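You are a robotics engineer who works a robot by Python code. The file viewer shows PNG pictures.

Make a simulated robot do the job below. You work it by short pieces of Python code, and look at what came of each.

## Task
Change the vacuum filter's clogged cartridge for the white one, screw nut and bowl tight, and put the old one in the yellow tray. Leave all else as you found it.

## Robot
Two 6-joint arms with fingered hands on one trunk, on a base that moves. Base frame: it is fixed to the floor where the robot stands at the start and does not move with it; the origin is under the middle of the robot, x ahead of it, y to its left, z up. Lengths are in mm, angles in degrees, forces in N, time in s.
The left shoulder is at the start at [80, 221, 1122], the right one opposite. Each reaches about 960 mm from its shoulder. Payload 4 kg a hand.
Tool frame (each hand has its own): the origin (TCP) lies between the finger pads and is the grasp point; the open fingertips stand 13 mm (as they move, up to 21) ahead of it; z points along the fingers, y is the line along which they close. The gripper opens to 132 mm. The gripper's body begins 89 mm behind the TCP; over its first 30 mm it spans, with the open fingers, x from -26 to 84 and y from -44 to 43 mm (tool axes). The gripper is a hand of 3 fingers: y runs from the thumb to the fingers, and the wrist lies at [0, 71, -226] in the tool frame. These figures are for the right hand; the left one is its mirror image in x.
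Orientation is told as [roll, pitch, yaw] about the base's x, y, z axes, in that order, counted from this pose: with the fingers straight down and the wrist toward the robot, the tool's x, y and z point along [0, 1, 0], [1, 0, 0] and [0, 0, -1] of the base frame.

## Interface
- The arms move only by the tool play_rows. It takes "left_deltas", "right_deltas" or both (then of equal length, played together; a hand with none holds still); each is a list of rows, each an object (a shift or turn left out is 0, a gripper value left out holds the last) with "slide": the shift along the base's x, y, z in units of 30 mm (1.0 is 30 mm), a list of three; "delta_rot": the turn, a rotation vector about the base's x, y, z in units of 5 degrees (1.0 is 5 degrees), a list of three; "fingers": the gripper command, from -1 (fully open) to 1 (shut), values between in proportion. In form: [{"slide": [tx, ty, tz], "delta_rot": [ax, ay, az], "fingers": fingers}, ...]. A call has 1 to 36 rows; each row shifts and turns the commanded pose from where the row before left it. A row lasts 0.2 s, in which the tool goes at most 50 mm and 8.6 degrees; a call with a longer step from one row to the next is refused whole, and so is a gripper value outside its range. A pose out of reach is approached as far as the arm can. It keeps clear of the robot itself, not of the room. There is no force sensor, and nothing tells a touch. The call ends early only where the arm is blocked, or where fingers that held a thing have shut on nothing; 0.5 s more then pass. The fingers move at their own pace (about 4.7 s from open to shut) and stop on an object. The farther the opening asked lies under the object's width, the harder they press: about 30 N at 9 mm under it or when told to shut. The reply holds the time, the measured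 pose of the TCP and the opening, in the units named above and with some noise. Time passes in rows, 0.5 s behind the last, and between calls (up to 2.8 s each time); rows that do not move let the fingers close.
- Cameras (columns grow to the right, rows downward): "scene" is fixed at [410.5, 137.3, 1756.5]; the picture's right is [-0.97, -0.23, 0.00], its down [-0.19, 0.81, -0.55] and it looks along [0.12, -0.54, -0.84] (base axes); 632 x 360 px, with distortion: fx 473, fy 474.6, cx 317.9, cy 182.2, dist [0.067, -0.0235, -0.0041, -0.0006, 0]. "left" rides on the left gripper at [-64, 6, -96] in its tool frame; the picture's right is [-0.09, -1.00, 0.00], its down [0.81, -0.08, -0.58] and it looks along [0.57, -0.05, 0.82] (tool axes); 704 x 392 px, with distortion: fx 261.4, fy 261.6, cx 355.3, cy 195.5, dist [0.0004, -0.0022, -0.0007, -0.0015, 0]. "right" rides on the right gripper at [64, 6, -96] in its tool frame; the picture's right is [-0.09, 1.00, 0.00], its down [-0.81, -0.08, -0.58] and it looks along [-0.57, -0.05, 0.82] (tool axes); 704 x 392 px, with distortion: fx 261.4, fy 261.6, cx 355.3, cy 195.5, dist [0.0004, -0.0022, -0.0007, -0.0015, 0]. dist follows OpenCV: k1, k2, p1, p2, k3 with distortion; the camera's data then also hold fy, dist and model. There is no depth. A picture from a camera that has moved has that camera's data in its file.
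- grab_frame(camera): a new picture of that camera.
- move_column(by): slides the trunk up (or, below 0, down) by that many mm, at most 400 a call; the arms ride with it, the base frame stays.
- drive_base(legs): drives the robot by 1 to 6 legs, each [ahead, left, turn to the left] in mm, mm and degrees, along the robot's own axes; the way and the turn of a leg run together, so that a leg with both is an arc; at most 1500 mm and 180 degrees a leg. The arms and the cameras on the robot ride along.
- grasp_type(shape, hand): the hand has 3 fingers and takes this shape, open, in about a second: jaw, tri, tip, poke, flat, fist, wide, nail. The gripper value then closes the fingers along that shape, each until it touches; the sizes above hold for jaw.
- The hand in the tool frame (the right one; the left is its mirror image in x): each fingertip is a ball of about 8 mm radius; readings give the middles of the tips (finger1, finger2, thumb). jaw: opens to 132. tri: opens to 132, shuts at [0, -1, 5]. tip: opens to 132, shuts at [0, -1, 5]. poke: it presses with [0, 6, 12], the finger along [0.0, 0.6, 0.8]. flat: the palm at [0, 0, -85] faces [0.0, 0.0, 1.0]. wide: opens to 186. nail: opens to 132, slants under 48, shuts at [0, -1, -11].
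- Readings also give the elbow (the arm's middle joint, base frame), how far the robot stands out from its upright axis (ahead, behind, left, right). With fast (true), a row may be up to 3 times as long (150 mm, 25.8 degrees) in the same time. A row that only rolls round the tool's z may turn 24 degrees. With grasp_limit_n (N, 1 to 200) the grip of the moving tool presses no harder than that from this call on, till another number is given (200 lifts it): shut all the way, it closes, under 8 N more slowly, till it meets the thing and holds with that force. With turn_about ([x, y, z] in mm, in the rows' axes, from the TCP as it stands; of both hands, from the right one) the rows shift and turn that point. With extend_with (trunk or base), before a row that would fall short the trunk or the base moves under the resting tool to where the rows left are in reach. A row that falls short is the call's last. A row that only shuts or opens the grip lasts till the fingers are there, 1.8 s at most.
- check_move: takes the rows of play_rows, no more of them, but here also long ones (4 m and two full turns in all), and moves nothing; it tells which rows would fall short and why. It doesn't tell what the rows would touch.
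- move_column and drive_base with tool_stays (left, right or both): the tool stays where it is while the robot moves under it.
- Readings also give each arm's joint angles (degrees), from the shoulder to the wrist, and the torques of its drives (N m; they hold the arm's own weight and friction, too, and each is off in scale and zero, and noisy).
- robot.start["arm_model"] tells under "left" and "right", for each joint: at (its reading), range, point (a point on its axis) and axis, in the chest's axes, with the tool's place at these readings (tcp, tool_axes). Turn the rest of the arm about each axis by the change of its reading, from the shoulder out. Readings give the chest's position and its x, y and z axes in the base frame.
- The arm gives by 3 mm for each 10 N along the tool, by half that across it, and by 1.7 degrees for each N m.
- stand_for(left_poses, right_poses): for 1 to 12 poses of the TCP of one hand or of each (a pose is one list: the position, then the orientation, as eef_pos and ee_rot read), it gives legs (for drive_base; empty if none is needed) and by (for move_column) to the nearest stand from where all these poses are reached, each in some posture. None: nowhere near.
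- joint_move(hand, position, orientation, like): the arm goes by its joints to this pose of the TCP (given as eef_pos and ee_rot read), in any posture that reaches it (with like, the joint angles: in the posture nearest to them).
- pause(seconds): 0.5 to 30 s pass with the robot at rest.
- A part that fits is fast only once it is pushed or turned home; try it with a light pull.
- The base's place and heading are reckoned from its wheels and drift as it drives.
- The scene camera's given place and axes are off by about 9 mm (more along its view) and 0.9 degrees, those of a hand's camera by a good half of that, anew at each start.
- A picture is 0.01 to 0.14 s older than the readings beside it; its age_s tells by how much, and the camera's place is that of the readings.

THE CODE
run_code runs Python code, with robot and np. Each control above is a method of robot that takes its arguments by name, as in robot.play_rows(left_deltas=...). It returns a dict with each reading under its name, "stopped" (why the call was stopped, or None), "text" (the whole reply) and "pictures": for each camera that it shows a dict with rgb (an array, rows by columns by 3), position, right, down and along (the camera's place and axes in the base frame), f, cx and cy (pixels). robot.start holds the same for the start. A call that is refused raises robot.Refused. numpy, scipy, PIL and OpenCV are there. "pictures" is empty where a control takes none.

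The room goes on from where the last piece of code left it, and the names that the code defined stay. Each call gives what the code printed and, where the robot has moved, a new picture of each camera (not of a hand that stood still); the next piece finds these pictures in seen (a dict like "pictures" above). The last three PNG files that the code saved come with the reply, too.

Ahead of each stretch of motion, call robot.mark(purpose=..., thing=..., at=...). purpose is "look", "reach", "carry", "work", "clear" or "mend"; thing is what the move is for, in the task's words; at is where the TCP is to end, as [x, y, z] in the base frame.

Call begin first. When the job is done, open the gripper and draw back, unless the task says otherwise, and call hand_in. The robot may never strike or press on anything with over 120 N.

Request:
begin()

```text
The code runs in /workdir/runs/start0.
time_s: 0.0
left_eef_pos: [487.4, 221.9, 707.8]
left_ee_rot: [0.0, -57.1, 0.0]
left_gripper_width: 131.9
left_shape: jaw
left_fingertips: [[-12.0, 74.2, 4.9], [11.8, 73.9, 4.9], [0.0, -75.1, 3.8]]
left_joint angles: [0.0, -14.9, 0.0, 135.3, 0.0, -103.0, 0.0]
left_joint torques: [-0.59, 4.15, -0.07, 7.61, 0.06, 0.56, -0.16]
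left_elbow: [19.7, 221.5, 750.6]
right_eef_pos: [250.9, -229.7, 1177.8]
right_ee_rot: [0.0, 0.1, 0.0]
right_gripper_width: 132.0
right_shape: jaw
right_fingertips: [[11.4, 74.1, 4.8], [-11.8, 73.8, 4.6], [-0.2, -74.3, 3.9]]
right_joint angles: [2.0, 79.0, 0.0, 130.6, 1.4, 110.5, -1.1]
right_joint torques: [-0.08, 15.79, 0.48, -2.5, 0.12, -0.54, 0.05]
right_elbow: [454.2, -233.5, 1089.3]
trunk travel left (down, up): [-375.0, 465.0]
robot x, y, heading: [-0.7, -0.4, -0.2]
stands out: [542.0, 290.0, 292.0, 295.0]
chest position: [2.4, -0.0, 1123.0]
chest axes: [[1.0, 0.0, -0.002], [0.0, 1.0, 0.0001], [0.002, -0.0001, 1.0]]
at 0 s; pictures: scene, right, left
```

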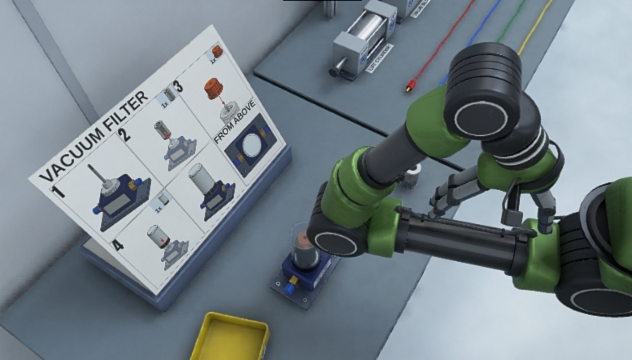

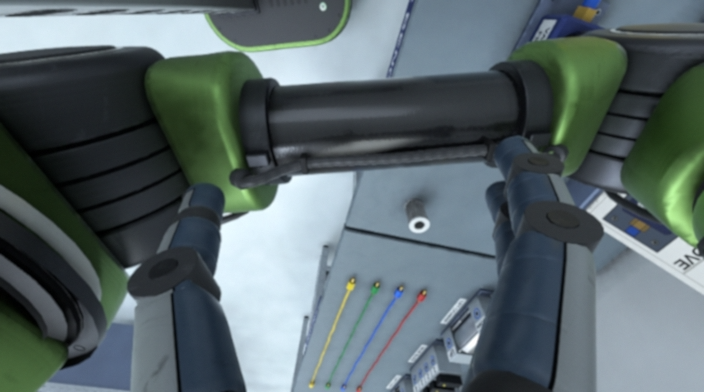

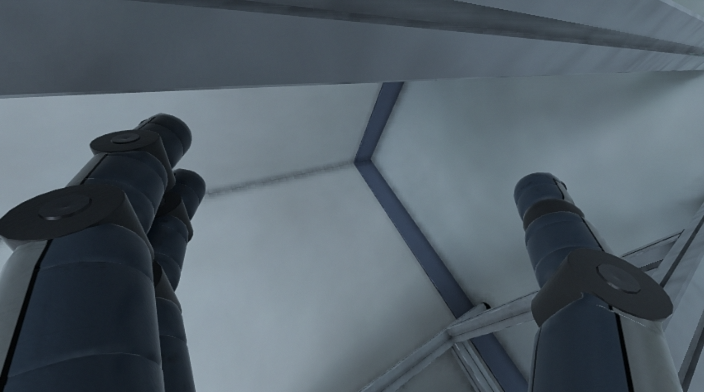

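```python
from PIL import Image
import cv2, json
st=robot.start
print(st.keys())
for k,v in st.items():
    if k not in('pictures','text'): print(k,v)
for c,p in st['pictures'].items():
    print(c,{k:v for k,v in p.items() if k!='rgb'})
def crop(p,box,s,name):
    im=Image.fromarray(np.asarray(p['rgb']).astype(np.uint8)).crop(box)
    im=im.resize((im.width*s,im.height*s),Image.LANCZOS); im.save(name)
crop(st['pictures']['scene'],(20,20,300,310),4,'a.png')
crop(st['pictures']['scene'],(240,140,450,330),5,'b.png')
```

```text
dict_keys(['stopped', 'text', 'time_s', 'left_eef_pos', 'left_ee_rot', 'left_gripper_width', 'left_shape', 'left_fingertips', 'left_joint angles', 'left_joint torques', 'left_elbow', 'right_eef_pos', 'right_ee_rot', 'right_gripper_width', 'right_shape', 'right_fingertips', 'right_joint angles', 'right_joint torques', 'right_elbow', 'trunk travel left (down, up)', 'robot x, y, heading', 'stands out', 'chest position', 'chest axes', 'pictures', 'arm_model'])
stopped None
time_s 0.0
left_eef_pos [487.4, 221.9, 707.8]
left_ee_rot [0.0, -57.1, 0.0]
left_gripper_width 131.9
left_shape jaw
left_fingertips [[-12.0, 74.2, 4.9], [11.8, 73.9, 4.9], [0.0, -75.1, 3.8]]
left_joint angles [0.0, -14.9, 0.0, 135.3, 0.0, -103.0, 0.0]
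left_joint torques [-0.59, 4.15, -0.07, 7.61, 0.06, 0.56, -0.16]
left_elbow [19.7, 221.5, 750.6]
right_eef_pos [250.9, -229.7, 1177.8]
right_ee_rot [0.0, 0.1, 0.0]
right_gripper_width 132.0
right_shape jaw
right_fingertips [[11.4, 74.1, 4.8], [-11.8, 73.8, 4.6], [-0.2, -74.3, 3.9]]
right_joint angles [2.0, 79.0, 0.0, 130.6, 1.4, 110.5, -1.1]
right_joint torques [-0.08, 15.79, 0.48, -2.5, 0.12, -0.54, 0.05]
right_elbow [454.2, -233.5, 1089.3]
trunk travel left (down, up) [-375.0, 465.0]
robot x, y, heading [-0.7, -0.4, -0.2]
stands out [542.0, 290.0, 292.0, 295.0]
chest position [2.4, -0.0, 1123.0]
chest axes [[1.0, 0.0, -0.002], [0.0, 1.0, 0.0001], [0.002, -0.0001, 1.0]]
arm_model {'left': {'at': [0.0, -14.93, 0.0, 135.32, 0.0, -103.03, 0.0], 'range': [[-107.0, 107.0], [-66.0, 124.0], [0.0, 0.0], [2.0, 147.0], [-164.0, 164.0], [-115.0, 115.0], [-172.0, 172.0]], 'point': [[77.5, 220.9, 103.9], [77.7, 220.9, 0.3], [49.0, 220.9, -108.5], [18.5, 220.9, -371.9], [132.1, 220.9, -349.1], [332.5, 220.9, -231.1], [353.5, 220.9, -297.8]], 'axis': [[-0.002, 0.0001, 1.0], [0.0, -1.0, 0.0001], [0.0, 0.0, 0.0], [0.0, -1.0, 0.0001], [-0.8616, 0.0, -0.5075], [0.0, -1.0, 0.0], [-0.3001, 0.0, 0.9539]], 'slides': [False, False, False, False, False, False, False], 'tcp': [484.7, 220.9, -412.0], 'tool_axes': [[0.0, 1.0, 0.0], [0.5378, 0.0, 0.8431], [0.8431, 0.0, -0.5378]]}, 'right': {'at': [2.01, 78.96, 0.0, 130.59, 1.37, 110.53, -1.05], 'range': [[-107.0, 107.0], [-66.0, 124.0], [0.0, 0.0], [2.0, 147.0], [-164.0, 164.0], [-115.0, 115.0], [-172.0, 172.0]], 'point': [[77.5, -220.8, 103.9], [77.7, -220.8, 0.3], [188.1, -224.6, -21.0], [452.9, -233.9, -33.5], [431.7, -233.2, 80.4], [316.7, -229.1, 282.5], [271.9, -229.1, 228.7]], 'axis': [[0.002, -0.0001, -1.0], [-0.035, -0.9994, 0.0], [0.0, 0.0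, 0.0], [-0.035, -0.9994, 0.0], [-0.4946, 0.0173, 0.869], [-0.0142, -0.9998, 0.0119], [-0.6404, 0.0, -0.768]], 'slides': [False, False, False, False, False, False, False], 'tcp': [246.7, -229.1, 56.6], 'tool_axes': [[0.0, 1.0, -0.0001], [1.0, 0.0, 0.0031], [0.0031, -0.0001, -1.0]]}}
scene {'position': array([ 410.5,  137.3, 1756.5]), 'right': array([-0.9738, -0.2273,  0.    ]), 'down': array([-0.1898,  0.8133, -0.55  ]), 'along': array([ 0.125 , -0.5356, -0.8352]), 'f': 473.0, 'cx': 317.9, 'cy': 182.2, 'fy': 474.6, 'dist': array([ 0.067 , -0.0235, -0.0041, -0.0006,  0.    ]), 'model': 'radial', 'age_s': 0.049}
right {'position': array([ 256.6, -164.2, 1274.1]), 'right': array([ 9.957e-01, -9.300e-02, -2.000e-04]), 'down': array([-0.076 , -0.8149,  0.5747]), 'along': array([-0.0537, -0.5721, -0.8184]), 'f': 261.4, 'cx': 355.3, 'cy': 195.5, 'fy': 261.6, 'dist': array([ 0.0004, -0.0022, -0.0007, -0.0015,  0.    ]), 'model': 'radial', 'age_s': 0.031}
left {'position': array([410.5, 157.2, 765.9]), 'right': array([-0.5385, -0.0917, -0.8376]), 'down': array([-0.5247,  0.8142,  0.2483]), 'along': array([ 0.6593,  0.5733, -0.4866]), 'f': 261.4, 'cx': 355.3, 'cy': 195.5, 'fy': 261.6, 'dist': array([ 0.0004, -0.0022, -0.0007, -0.0015,  0.    ]), 'model': 'radial', 'age_s': 0.05}
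at 0 s; pictures: a.png, b.png
```

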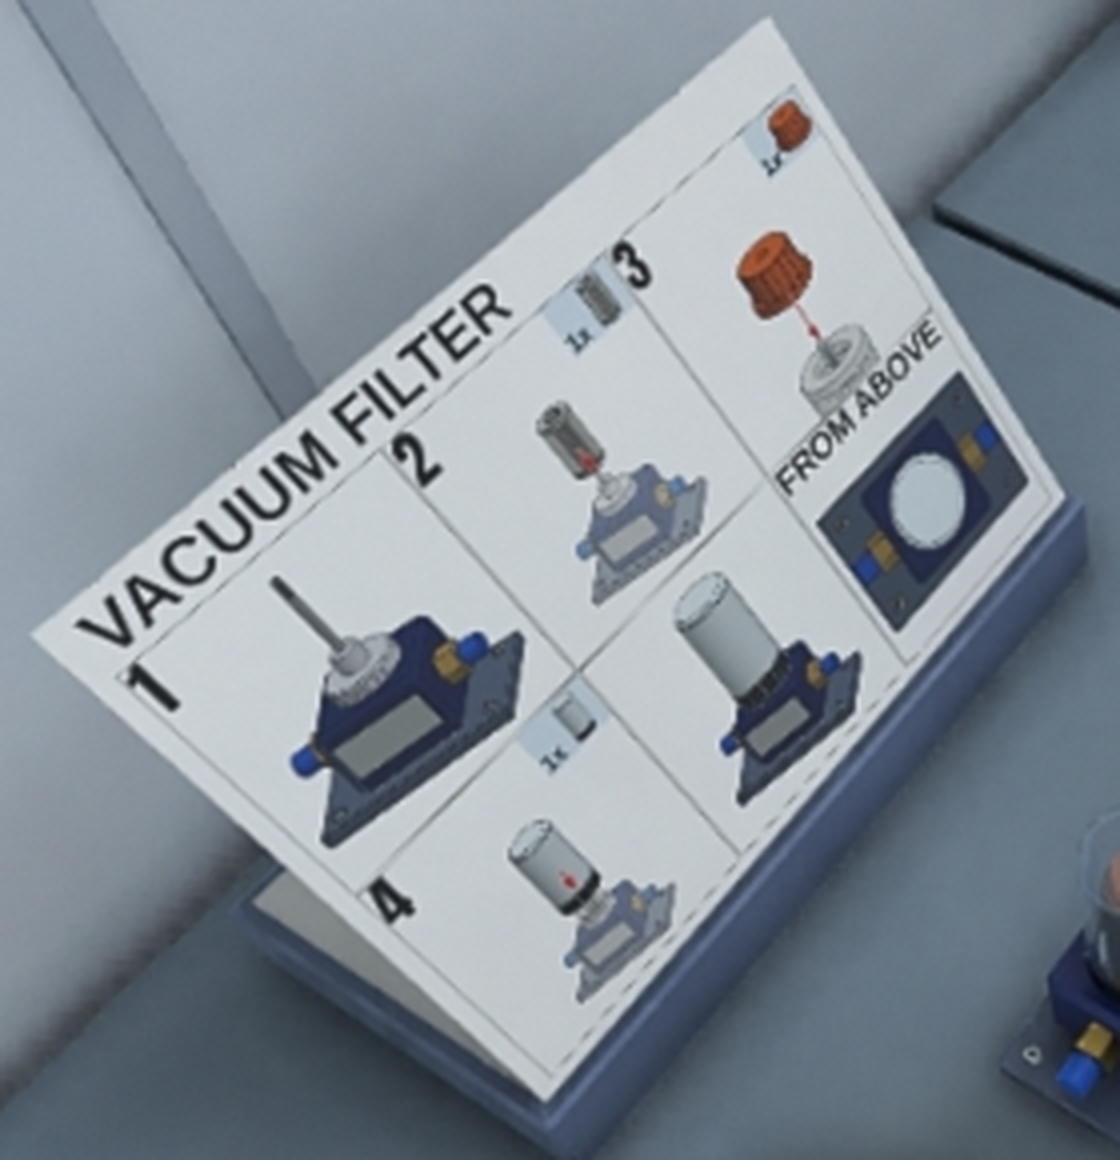

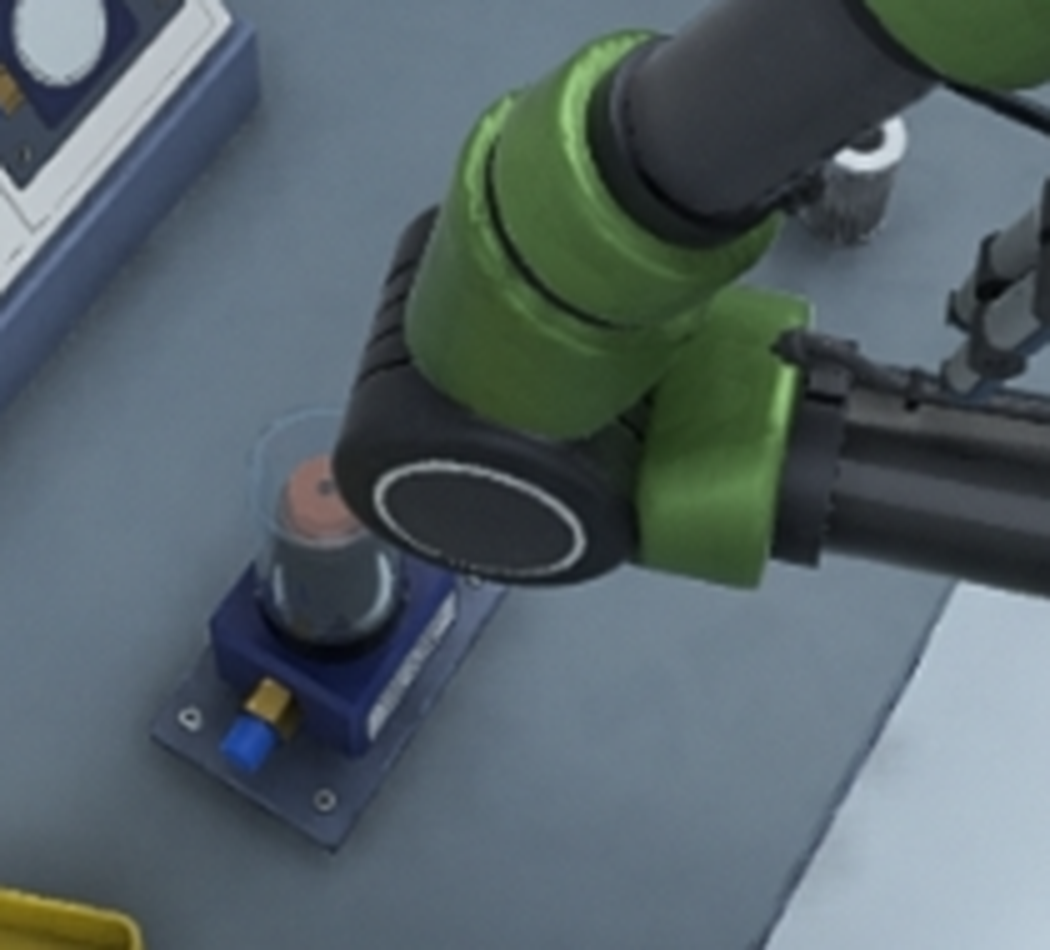

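```python
from scipy.spatial.transform import Rotation as Rot
np.set_printoptions(precision=2,suppress=True)
def KD(p): return np.array([[p['f'],0,p['cx']],[0,p.get('fy',p['f']),p['cy']],[0,0,1.]]),np.array(p.get('dist',np.zeros(5)),float)
def Rc(p): return np.array([p['right'],p['down'],p['along']],float)
def ray(p,u,v):
    K,D=KD(p); x=cv2.undistortPoints(np.array([[[u,v]]],float),K,D)[0,0]
    d=Rc(p).T@np.array([x[0],x[1],1]); return np.array(p['position'],float),d/np.linalg.norm(d)
def onz(p,u,v,z):
    o,d=ray(p,u,v); return o+d*(z-o[2])/d[2]
def proj(p,X):
    K,D=KD(p); X=np.atleast_2d(np.array(X,float)); c=(X-np.array(p['position']))@Rc(p).T
    return cv2.projectPoints(c,np.zeros(3),np.zeros(3),K,D)[0][:,0]
def tri(*obs):
    A=np.zeros((3,3));b=np.zeros(3);rs=[]
    for p,u,v in obs:
        o,d=ray(p,u,v);M=np.eye(3)-np.outer(d,d);A+=M;b+=M@o;rs.append((o,M))
    X=np.linalg.solve(A,b); return X,[round(float(np.linalg.norm(M@(X-o))),1) for o,M in rs]
S0=st['pictures']['scene'];R0=st['pictures']['right'];L0=st['pictures']['left']
crop(R0,(330,150,530,330),5,'a.png')
crop(R0,(480,0,660,100),6,'b.png')
print('white top',tri((S0,412.3,167.5),(R0,419,225)))
print('red plug',tri((S0,408,90),(R0,423,292)))
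```

```text
white top (array([ 344.25, -491.45,  911.39]), [2.7, 2.7])
red plug (array([ 379.35, -769.79,  861.44]), [4.3, 4.3])
at 0 s; pictures: a.png, b.png
```

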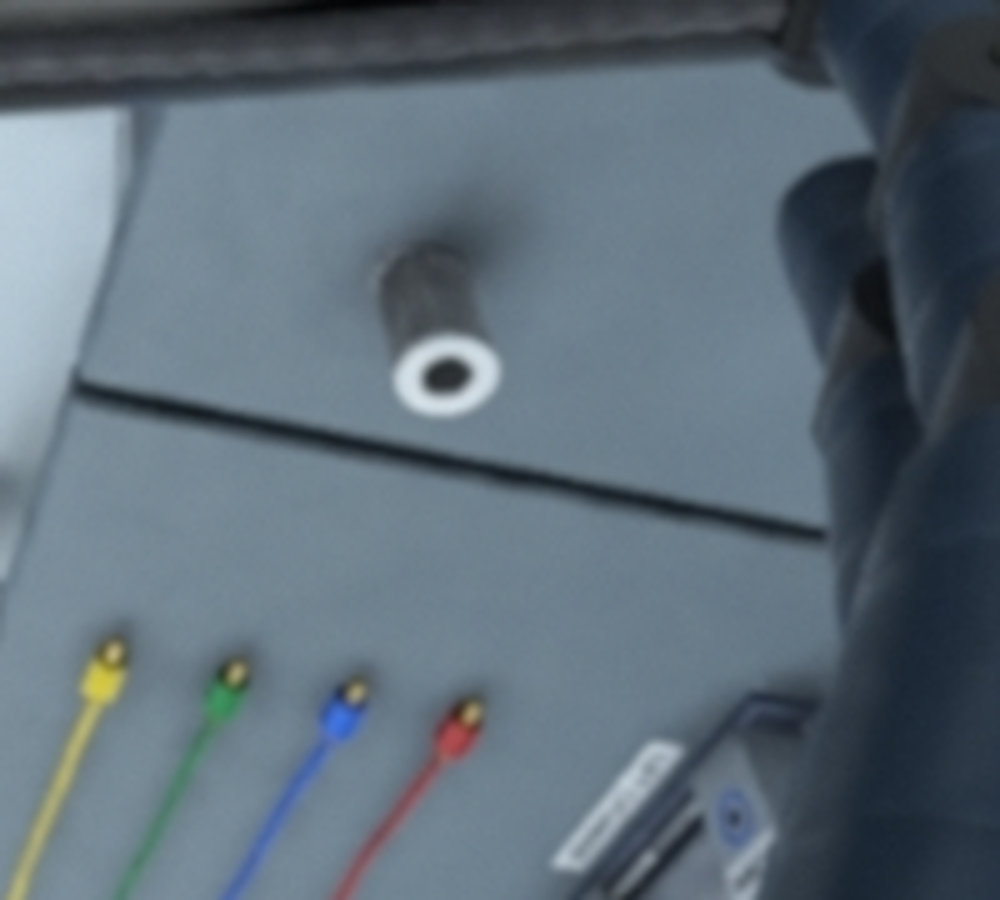

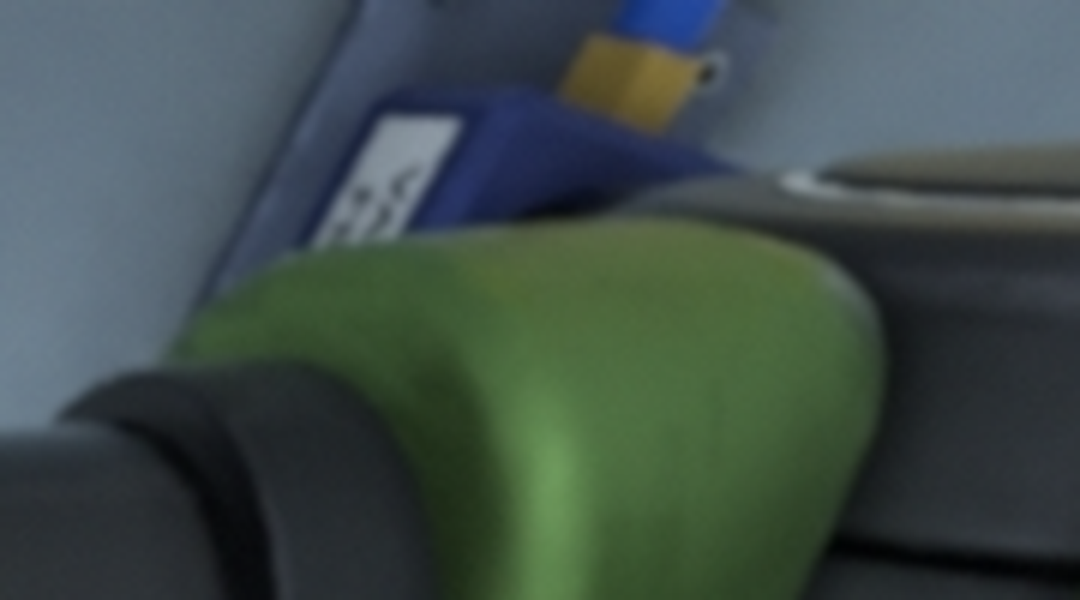

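```python
zt=853
for n,(u,v),z in [('plateFL',(306.5,309.5),zt+4),('plateBL',(270.5,286),zt+4),('boltBL',(278,283.5),zt+4),('boltFL',(305,300),zt+4),('boltFR',(335,255.5),zt+4),
  ('bowl base',(306,258),zt+40),('bowl top',(304,235.5),zt+130),('stud',(305,237.5),zt+120),
  ('edge1',(377,360),zt),('edge2',(431,256),zt),('edge3',(575,0),zt),
  ('tray1',(208,312),zt+25),('tray2',(269,323),zt+25),('tray3',(191,360),zt+25),('tray4',(263,360),zt+25),
  ('board1',(163,312),zt),('board2',(292,160),zt),('board3',(82,252),zt),('white base',(410,183),zt),('seam1',(254,73),zt),('seam2',(385,135),zt)]:
    print(n,onz(S0,u,v,z))
print(onz(R0,414.5,205,zt),onz(R0,345.5,227,zt),onz(R0,495,257,zt))
# multi-frame average for noise reduction
def avg(cam,n=6):
    ps=[robot.grab_frame(camera=cam) for _ in range(n)]
    p=ps[-1]
    p=p['pictures'][cam] if 'pictures' in p else p
    q=dict(p); q['rgb']=np.mean([ (x['pictures'][cam] if 'pictures' in x else x)['rgb'] for x in ps],0).round().astype(np.uint8)
    return q
g=robot.grab_frame(camera='scene');print(g.keys(), g.get('time_s'))
```

```text
plateFL [ 499.79 -148.63  857.  ]
plateBL [ 580.8  -178.28  857.  ]
boltBL [ 567.72 -186.63  857.  ]
boltFL [ 507.16 -166.15  857.  ]
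boltFR [ 469.61 -271.47  857.  ]
bowl base [ 521.96 -236.86  893.  ]
bowl top [ 524.57 -240.    983.  ]
stud [ 523.26 -241.33  973.  ]
edge1 [352.54 -89.07 853.  ]
edge2 [ 276.53 -317.59  853.  ]
edge3 [  -48.51 -1236.96   853.  ]
tray1 [676.38 -96.06 878.  ]
tray2 [ 559.32 -101.77  878.  ]
tray3 [674.95  -8.86 878.  ]
tray4 [551.06 -36.9  878.  ]
board1 [767.7  -83.78 853.  ]
board2 [ 619.37 -489.02  853.  ]
board3 [ 978.46 -164.04  853.  ]
white base [ 340.75 -487.5   853.  ]
seam1 [ 791.16 -742.18  853.  ]
seam2 [ 417.45 -613.01  853.  ]
[ 345.98 -493.05  853.  ] [ 200.3  -538.97  853.  ] [ 541.53 -666.15  853.  ]
dict_keys(['stopped', 'text', 'taken', 'pictures']) None
at 0 s; pictures: none, as the robot has not moved
```

```python
from scipy.optimize import least_squares
AM=st['arm_model']
R00=np.array([[0,1,0],[1,0,0],[0,0,-1.]]).T
def Rtool(rpy): return Rot.from_euler('xyz',rpy,degrees=True).as_matrix()@R00
def fk(q,h='right',pts=False):
    m=AM[h];R=np.eye(3);t=np.zeros(3);P=[]
    for i in range(7):
        a=np.array(m['axis'][i]);p=np.array(m['point'][i]);P.append(R@p+t)
        if np.linalg.norm(a)<.5: continue
        Ri=Rot.from_rotvec(a/np.linalg.norm(a)*np.radians(q[i]-m['at'][i])).as_matrix()
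        t=R@(p-Ri@p)+t;R=R@Ri
    o=(R@np.array(m['tcp'])+t,R@np.array(m['tool_axes']).T)
    return o+(P,) if pts else o
idx=[0,1,3,4,5,6]
def ik(p,R,q0,h='right'):
    def f(x):
        q=np.zeros(7);q[idx]=x;a,B=fk(q,h)
        return np.r_[a-p,200*Rot.from_matrix(B@R.T).as_rotvec()]
    s=least_squares(f,np.array(q0,float)[idx]);q=np.zeros(7);q[idx]=s.x
    rg=np.array(AM[h]['range'])[idx];mg=min((s.x-rg[:,0]).min(),(rg[:,1]-s.x).min())
    return q,np.linalg.norm(s.fun),mg
for back,up in [(0,460),(40,460),(60,460),(60,440),(80,430),(100,400)]:
  for z in (960,):
    print('back',back,'up',up,'z',z)
    ch=np.array([2.4-back,0,1123+up])
    for sg in (1,):
        q=[0,45,0,30,0,-110,0]
        for yaw in range(0,181,30):
            q,e,mg=ik(np.array([523,-240,z])-ch,Rtool([0,0,sg*yaw]),q)
            print('  ',sg*yaw,q.round(0),round(e,1),round(mg,1))
print(robot.stand_for(right_poses=[[523,-240,960,0,0,y] for y in (-150,-90,-45,0,45,90,150)]))
```

```text
back 0 up 460 z 960
   0 [   2.   22.    0.   64.   -2. -126.   -3.] 0.0 -10.5
   30 [  -2.   20.    0.   66.  -21. -121.  -33.] 0.0 -6.2
   60 [  -5.   16.    0.   73.  -34. -110.  -61.] 0.0 4.6
   90 [ -7.  10.   0.  80. -40. -95. -85.] 0.0 20.4
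   120 [  -6.    4.    0.   88.  -37.  -76. -110.] 0.0 38.7
   150 [  -2.   -0.    0.   92.  -24.  -59. -142.] 0.0 30.5
   180 [   3.   -1.    0.   94.    2.  -53. -184.] 0.0 -11.7
back 40 up 460 z 960
   0 [   2.   30.    0.   50.   -1. -121.   -2.] 0.0 -5.5
   30 [  -2.   28.    0.   54.  -20. -117.  -32.] 0.0 -2.0
   60 [  -5.   23.    0.   62.  -34. -107.  -59.] 0.0 7.7
   90 [ -6.  17.   0.  71. -40. -92. -84.] 0.0 22.6
   120 [  -5.   11.    0.   80.  -37.  -75. -110.] 0.0 40.3
   150 [  -2.    6.    0.   85.  -24.  -58. -141.] 0.0 30.7
   180 [   3.    5.    0.   87.    2.  -52. -183.] 0.0 -11.4
back 60 up 460 z 960
   0 [   2.   36.    0.   41.   -1. -117.   -2.] 0.0 -1.8
   30 [  -2.   33.    0.   46.  -20. -114.  -31.] 0.0 1.1
   60 [  -4.   27.    0.   55.  -33. -105.  -58.] 0.0 9.8
   90 [ -6.  20.   0.  66. -40. -91. -83.] 0.0 24.0
   120 [  -5.   14.    0.   75.  -37.  -74. -109.] 0.0 41.4
   150 [  -2.    9.    0.   81.  -24.  -58. -141.] 0.0 31.0
   180 [   3.    8.    0.   83.    2.  -51. -183.] 0.0 -11.3
back 60 up 440 z 960
   0 [   2.   34.    0.   48.   -1. -121.   -2.] 0.0 -6.5
   30 [  -2.   32.    0.   51.  -20. -118.  -32.] 0.0 -3.1
   60 [  -4.   26.    0.   60.  -34. -108.  -60.] 0.0 6.5
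   90 [ -6.  20.   0.  70. -40. -94. -85.] 0.0 21.2
   120 [  -5.   14.    0.   79.  -37.  -76. -111.] 0.0 38.6
   150 [  -2.    9.    0.   85.  -23.  -61. -143.] 0.0 29.4
   180 [   3.    8.    0.   87.    2.  -54. -183.] 0.0 -11.1
back 80 up 430 z 960
   0 [   2.   39.    0.   41.   -1. -120.   -2.] 0.0 -4.6
   30 [  -2.   36.    0.   46.  -20. -117.  -32.] 0.0 -1.7
   60 [  -4.   30.    0.   56.  -34. -108.  -60.] 0.0 7.2
   90 [ -6.  23.   0.  67. -40. -94. -86.] 0.0 21.4
   120 [  -5.   17.    0.   76.  -37.  -77. -112.] 0.0 38.4
   150 [  -2.   12.    0.   82.  -23.  -61. -143.] 0.0 29.0
   180 [   2.   11.    0.   84.    2.  -55. -183.] 0.0 -10.9
back 100 up 400 z 960
   0 [   2.   42.    0.   40.   -1. -122.   -2.] 0.0 -6.8
   30 [  -2.   39.    0.   45.  -20. -119.  -33.] 0.0 -4.0
   60 [  -4.   33.    0.   55.  -34. -110.  -62.] 0.0 4.9
   90 [ -5.  26.   0.  67. -40. -96. -88.] 0.0 19.1
   120 [  -5.   20.    0.   76.  -36.  -79. -114.] 0.0 35.7
   150 [  -2.   16.    0.   83.  -22.  -65. -145.] 0.0 27.3
   180 [   2.   14.    0.   85.    2.  -59. -183.] 0.0 -10.7
{'stopped': None, 'text': 'legs: None\nby: None', 'legs': None, 'by': None, 'pictures': {}}
at 0 s; pictures: scene
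```

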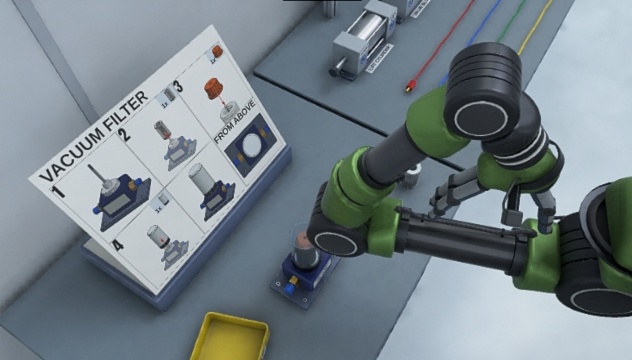

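```python
last=st
def show(r,h='right'):
    global last; last=r
    print('t',r['time_s'],'stop',r['stopped'],r[h+'_eef_pos'],r[h+'_ee_rot'],'w',r[h+'_gripper_width'])
    print('   tips',r[h+'_fingertips'],'q',r[h+'_joint angles'],'\n   tq',r[h+'_joint torques'],'chest',r['chest position'])
w=np.array([.12,.25,.26,.25,.12])
rows=[{'slide':list(np.array([-135,0,-60])*k/30)} for k in w]
print(robot.check_move(left_deltas=rows)['text'])
```

```text
every row is in reach
left fingertips at the last pose, as now bent (base frame): [[396.0, 209.0, 708.0], [396.0, 233.0, 708.0], [315.0, 221.0, 584.0]]
at 0 s; pictures: scene
```

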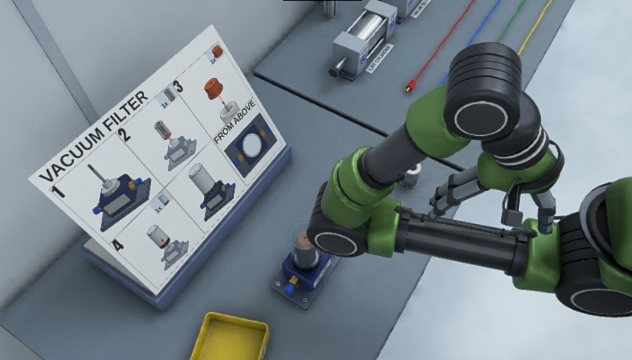

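```python
robot.mark(purpose='clear',thing='table corner',at=[352,222,648])
r=robot.play_rows(left_deltas=rows);show(r,'left')
```

```text
t 1.5 stop None [353.0, 220.3, 648.0] [0.0, -57.1, 0.0] w 131.9
   tips [[-12.0, 74.2, 4.9], [11.8, 73.9, 4.9], [0.0, -75.1, 3.8]] q [0.1, -42.2, 0.0, 140.4, 0.0, -80.9, -0.1] 
   tq [-0.85, -4.93, -0.01, 7.9, 0.04, 0.63, -0.11] chest [1.3, -1.0, 1122.4]
at 2 s; pictures: scene, left
```

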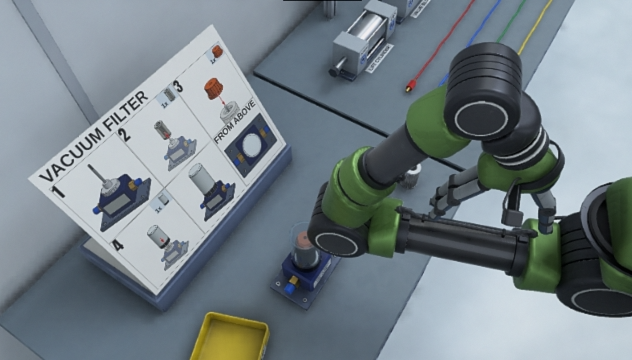

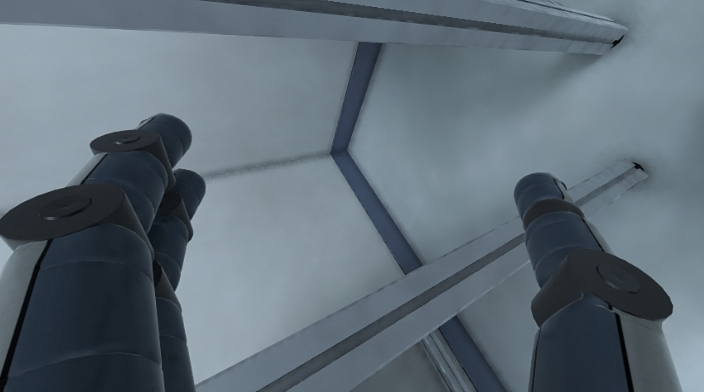

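```python
L1=seen['left']
for uv in [(620,40),(601,55),(626,27),(640,168),(648,174),(631,159)]: print(onz(L1,*uv,0))
print(L1['position'])
```

```text
[475.32 154.25   0.  ]
[491.08 181.17  -0.  ]
[477.28 134.28   0.  ]
[335.95 348.41   0.  ]
[320.98 353.46   0.  ]
[355.42 338.74   0.  ]
[275.6 157.9 706.2]
at 2 s; pictures: none, as the robot has not moved
```

```python
robot.mark(purpose='reach',thing='bowl',at=[523,-240,1060])
r=robot.move_column(by=400);show(r);print(r['left_eef_pos'],r['trunk travel left (down, up)'])
```

```text
t 7.0 stop None [252.3, -228.2, 1577.9] [0.0, 0.1, 0.0] w 132.0
   tips [[11.4, 74.1, 4.8], [-11.8, 73.8, 4.6], [-0.2, -74.3, 3.9]] q [2.1, 78.9, 0.0, 130.5, 1.4, 110.6, -1.1] 
   tq [0.48, 16.08, 0.69, -3.49, 0.14, -0.54, -0.01] chest [1.9, -0.4, 1523.1]
[353.3, 221.2, 1048.2] [-775.0, 65.0]
at 7 s; pictures: scene, right, left
```

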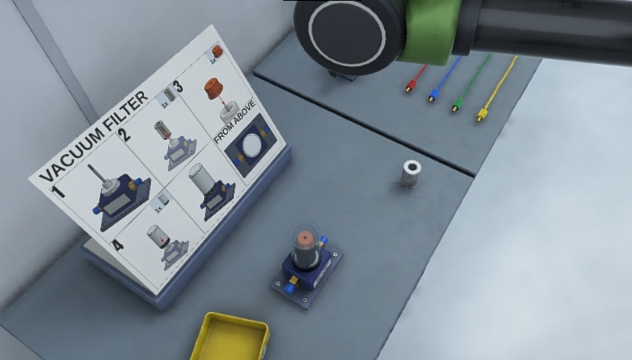

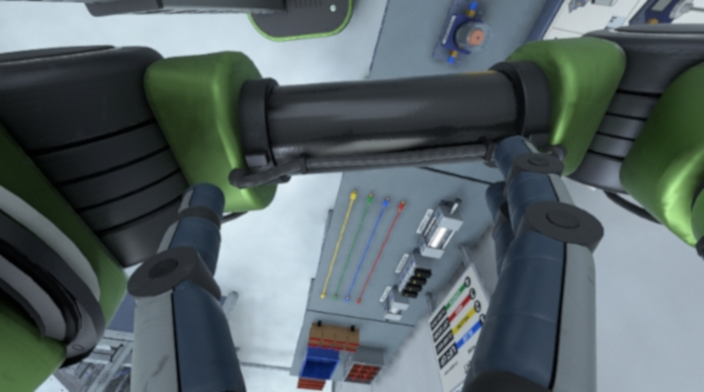

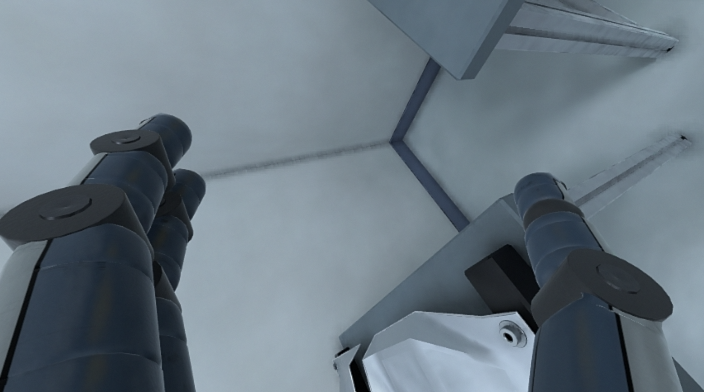

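```python
S1=avg('scene');R1=avg('right')
crop(S1,(260,210,360,315),10,'a.png')
crop(R1,(420,0,510,75),12,'b.png')
crop(S1,(385,150,435,200),14,'c.png')
```

```text
at 7 s; pictures: a.png, b.png, c.png
```

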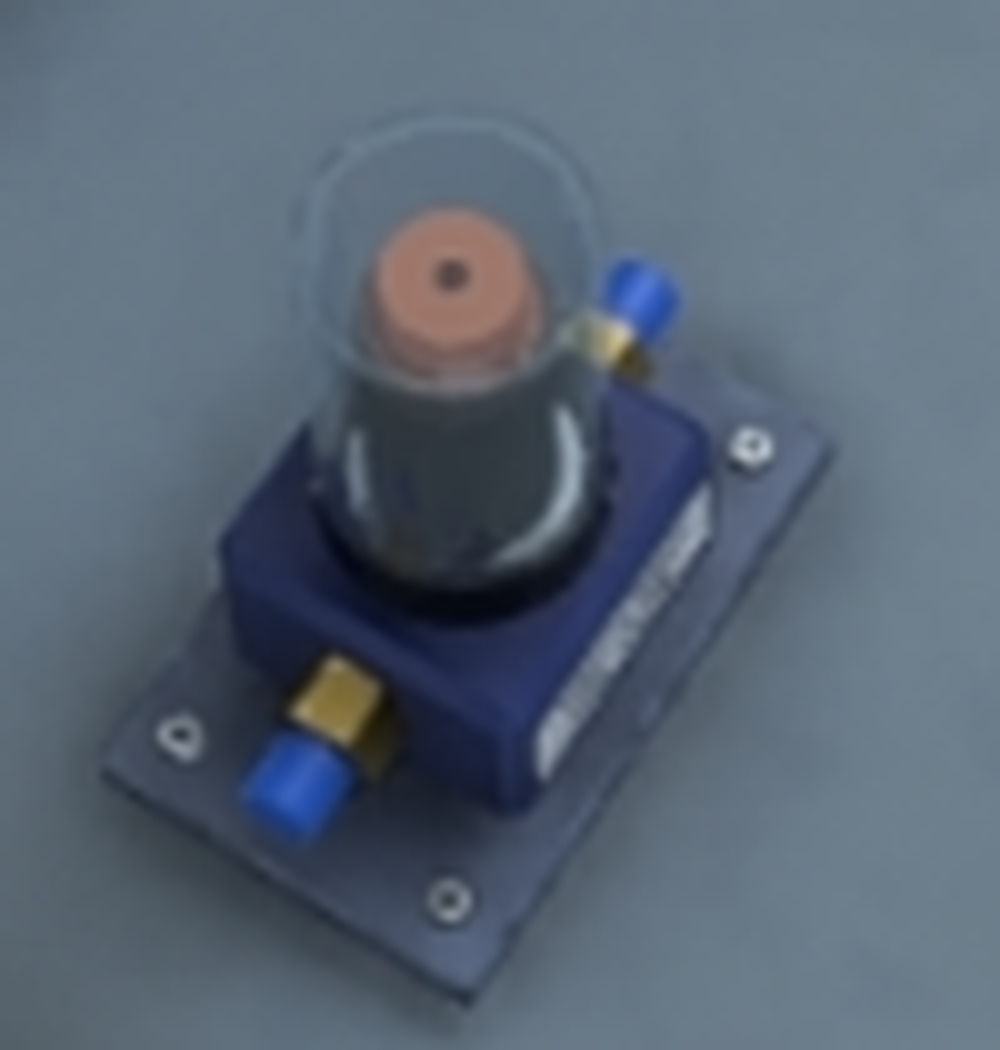

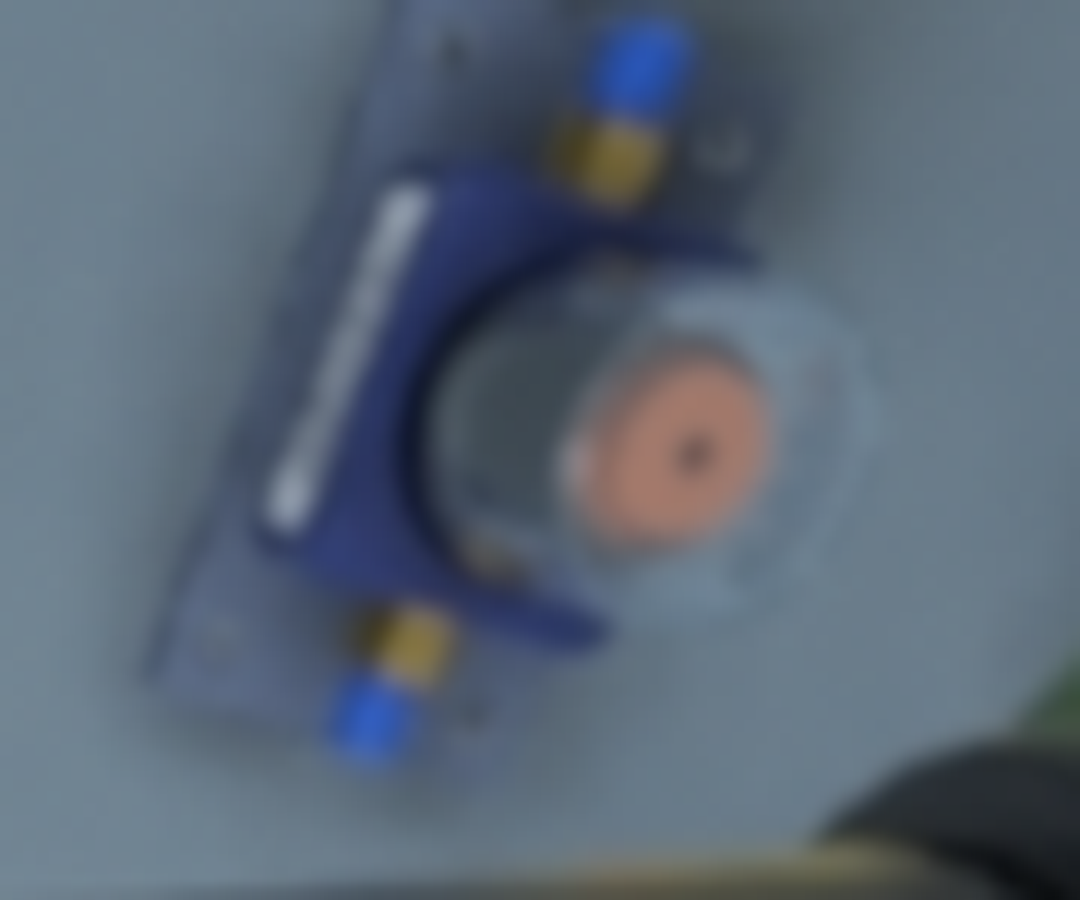

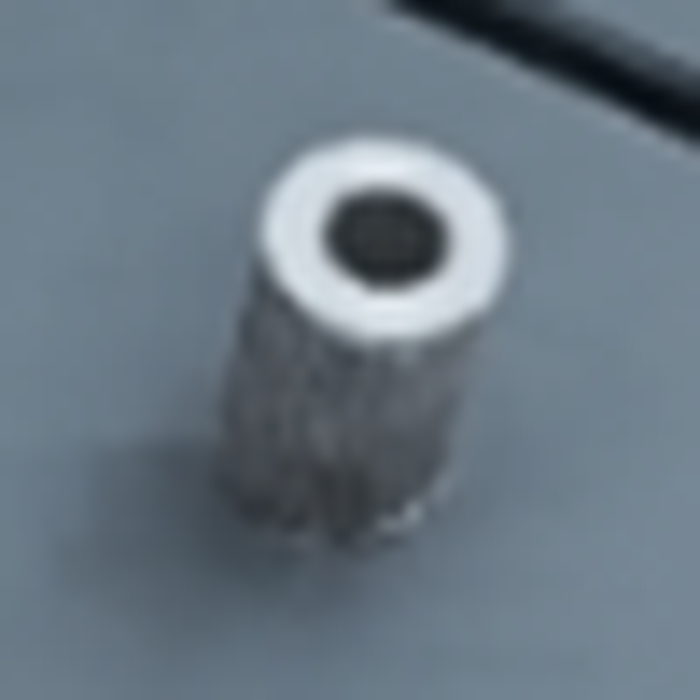

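```python
def px(box,s,x,y): return (box[0]+x/s-.5,box[1]+y/s-.5)
a=lambda x,y:(S1,)+px((260,210),10,x,y); b=lambda x,y:(R1,)+px((420,0),12,x,y)
print('nut top',tri(a(451,274),b(692,455)))
print('bowl top',tri(a(450,250),b(725,450)))
print('bolt BL',tri(a(180,737),b(718,145)),'FL',tri(a(449,900),b(450,52)),'FR',tri(a(752,445),b(217,640)))
print('blue',tri(a(297,785),b(640,68)),tri(a(640,298),b(372,718)))
print('bowl d',np.linalg.norm(onz(*a(297,250),985)-onz(*a(605,250),985)),'nut d',np.linalg.norm(onz(*a(375,274),975)-onz(*a(530,274),975)))
c=lambda x,y:(S1,)+px((385,150),14,x,y)
print('white d',np.linalg.norm(onz(*c(260,238),911)-onz(*c(510,238),911)),np.linalg.norm(onz(*c(323,238),911)-onz(*c(450,238),911)))
ch=np.array([2,0,1523.])
for P in [(523,-240,1060),(523,-240,960),(615,-60,900),(344,-491,895)]:
    q=[0,10,0,90,35,-100,90]
    for yaw in (-60,-70,-90,-120,-150,-165,-170):
        q,e,mg=ik(np.array(P)-ch,Rtool([0,0,yaw]),q);print(P,yaw,q.round(0),round(e,1),round(mg,1))
```

```text
nut top (array([ 523.83, -236.47,  988.09]), [2.1, 2.1])
bowl top (array([ 523.5 , -234.33, 1002.74]), [2.7, 2.7])
bolt BL (array([ 573.54, -192.8 ,  846.86]), [3.4, 3.4]) FL (array([ 512.23, -170.95,  851.25]), [3.6, 3.6]) FR (array([ 473.16, -278.17,  852.49]), [2.3, 2.3])
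blue (array([ 543.19, -177.06,  878.51]), [3.3, 3.3]) (array([ 501.18, -292.65,  880.9 ]), [3.2, 3.2])
bowl d 56.06428987926843 nut d 28.49202243968705
white d 38.763890386051756 19.692016283083042
(523, -240, 1060) -60 [  10.   19.    0.   95.   43. -133.   75.] 0.0 -18.3
(523, -240, 1060) -70 [  10.   17.    0.   97.   45. -128.   84.] 0.0 -13.0
(523, -240, 1060) -90 [  11.   14.    0.  102.   45. -117.   99.] 0.0 -1.9
(523, -240, 1060) -120 [  11.    9.    0.  109.   38. -100.  122.] 0.0 14.9
(523, -240, 1060) -150 [  8.   5.   0. 114.  23. -86. 147.] 0.0 24.8
(523, -240, 1060) -165 [  6.   3.   0. 116.  13. -81. 162.] 0.0 10.2
(523, -240, 1060) -170 [  5.   3.   0. 116.  10. -80. 167.] 0.0 5.1
(523, -240, 960) -60 [  10.   16.    0.   82.   35. -121.   63.] 0.0 -6.0
(523, -240, 960) -70 [  10.   15.    0.   84.   38. -116.   72.] 0.0 -1.1
(523, -240, 960) -90 [  11.   11.    0.   89.   41. -105.   88.] 0.0 9.8
(523, -240, 960) -120 [ 11.   5.   0.  96.  38. -87. 112.] 0.0 27.8
(523, -240, 960) -150 [  8.   1.   0. 102.  25. -71. 140.] 0.0 31.7
(523, -240, 960) -165 [  6.  -1.   0. 103.  14. -65. 158.] 0.0 14.3
(523, -240, 960) -170 [  5.  -1.   0. 103.  11. -64. 164.] 0.0 8.1
(615, -60, 900) -60 [-10.  37.   0.  38.  37. -91.  65.] 0.0 23.8
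(615, -60, 900) -70 [-10.  34.   0.  44.  39. -88.  74.] 0.0 27.5
(615, -60, 900) -90 [-10.  28.   0.  54.  40. -78.  92.] 0.0 37.1
(615, -60, 900) -120 [-11.  21.   0.  65.  33. -62. 121.] 0.0 50.5
(615, -60, 900) -150 [-15.  18.   0.  70.  13. -49. 160.] 0.0 12.1
(615, -60, 900) -165 [-17.  17.   0.  71.  -2. -48. 183.] 0.0 -10.7
(615, -60, 900) -170 [-18.  17.   0.  70.  -7. -48. 190.] 0.0 -18.4
(344, -491, 895) -60 [  48.   10.    0.   79.   10. -129.   15.] 0.0 -13.5
(344, -491, 895) -70 [  50.   10.    0.   80.   16. -127.   26.] 0.0 -11.7
(344, -491, 895) -90 [  52.    8.    0.   82.   27. -121.   45.] 0.0 -5.8
(344, -491, 895) -120 [  55.    3.    0.   88.   37. -107.   71.] 0.0 8.0
(344, -491, 895) -150 [ 57.  -2.   0.  94.  40. -89.  94.] 0.0 25.8
(344, -491, 895) -165 [ 56.  -5.   0.  97.  38. -79. 106.] 0.0 35.5
(344, -491, 895) -170 [ 56.  -6.   0.  98.  37. -76. 110.] 0.0 38.8
at 7 s; pictures: none, as the robot has not moved
```

```python
robot.mark(purpose='reach',thing='bowl',at=[510,-250,1100])
r=robot.move_column(by=55);show(r)
ch=np.array(r['chest position'])
q,e,mg=ik(np.array([510,-250,1100])-ch,Rtool([0,0,-115]),[0,10,0,90,35,-100,90]);print(q,e,mg)
try:
    r=robot.joint_move(hand='right',position=[510,-250,1100],orientation=[0,0,-115],like=[float(x) for x in q]);show(r)
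except robot.Refused as ex: print('refused',ex)
```

```text
t 8.2 stop None [251.5, -229.4, 1632.5] [0.0, 0.1, 0.0] w 132.0
   tips [[11.4, 74.1, 4.8], [-11.8, 73.8, 4.6], [-0.2, -74.3, 3.9]] q [1.9, 78.7, 0.0, 130.8, 1.3, 110.6, -1.0] 
   tq [-0.61, 15.99, 0.17, -3.65, -0.01, -0.49, 0.04] chest [0.5, -1.4, 1577.3]
[  12.91    7.57    0.    108.11   40.   -102.23  115.72] 4.2605593292705355e-10 12.767528615648231
t 15.7 stop None [509.9, -249.9, 1099.8] [0.1, -0.2, -115.1] w 132.0
   tips [[11.4, 74.1, 4.8], [-11.8, 73.8, 4.6], [-0.2, -74.3, 3.9]] q [13.0, 7.3, 0.0, 108.7, 39.9, -102.5, 115.8] 
   tq [0.08, 10.4, 0.06, 7.13, 0.6, 0.11, 0.06] chest [0.2, -1.5, 1577.0]
at 16 s; pictures: scene, right, left
```

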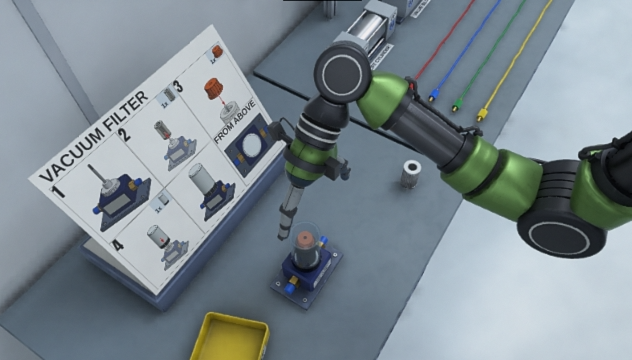

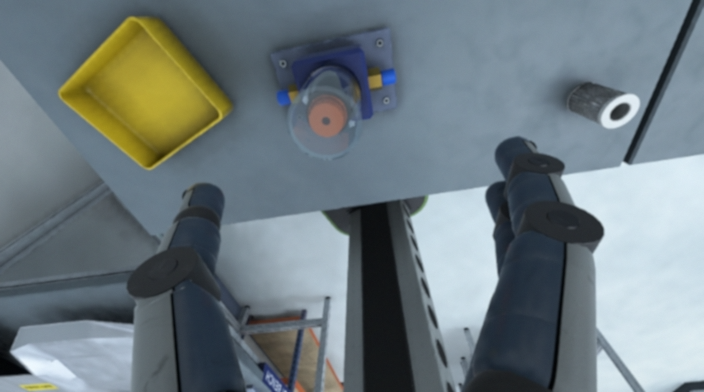

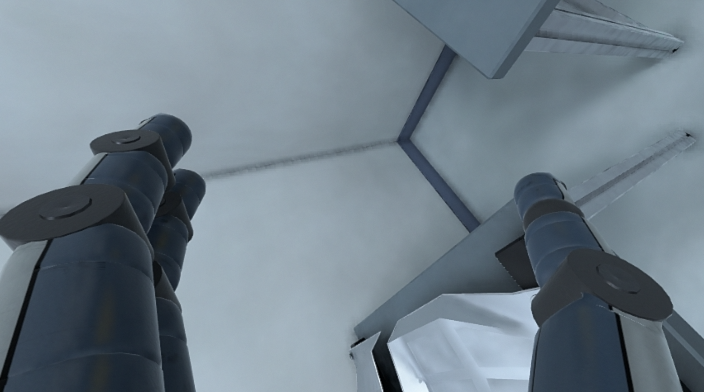

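```python
R2=avg('right');S2=avg('scene');P2=(np.array(last['right_eef_pos']),np.array(last['right_ee_rot']))
crop(R2,(260,15,410,170),7,'a.png')
crop(R2,(555,65,655,145),10,'b.png')
crop(S2,(255,130,365,260),8,'c.png')
print({k:v for k,v in R2.items() if k!='rgb'})
print(robot.grab_frame(camera='right')['text'])
```

```text
{'position': array([ 564.2, -280.7, 1197.5]), 'right': array([-0.5 , -0.86,  0.  ]), 'down': array([-0.71,  0.41,  0.57]), 'along': array([-0.5 ,  0.29, -0.82]), 'f': 261.4, 'cx': 355.3, 'cy': 195.5, 'fy': 261.6, 'dist': array([ 0., -0., -0., -0.,  0.]), 'model': 'radial', 'age_s': 0.026}
taken
at 16 s; pictures: a.png, b.png, c.png
```

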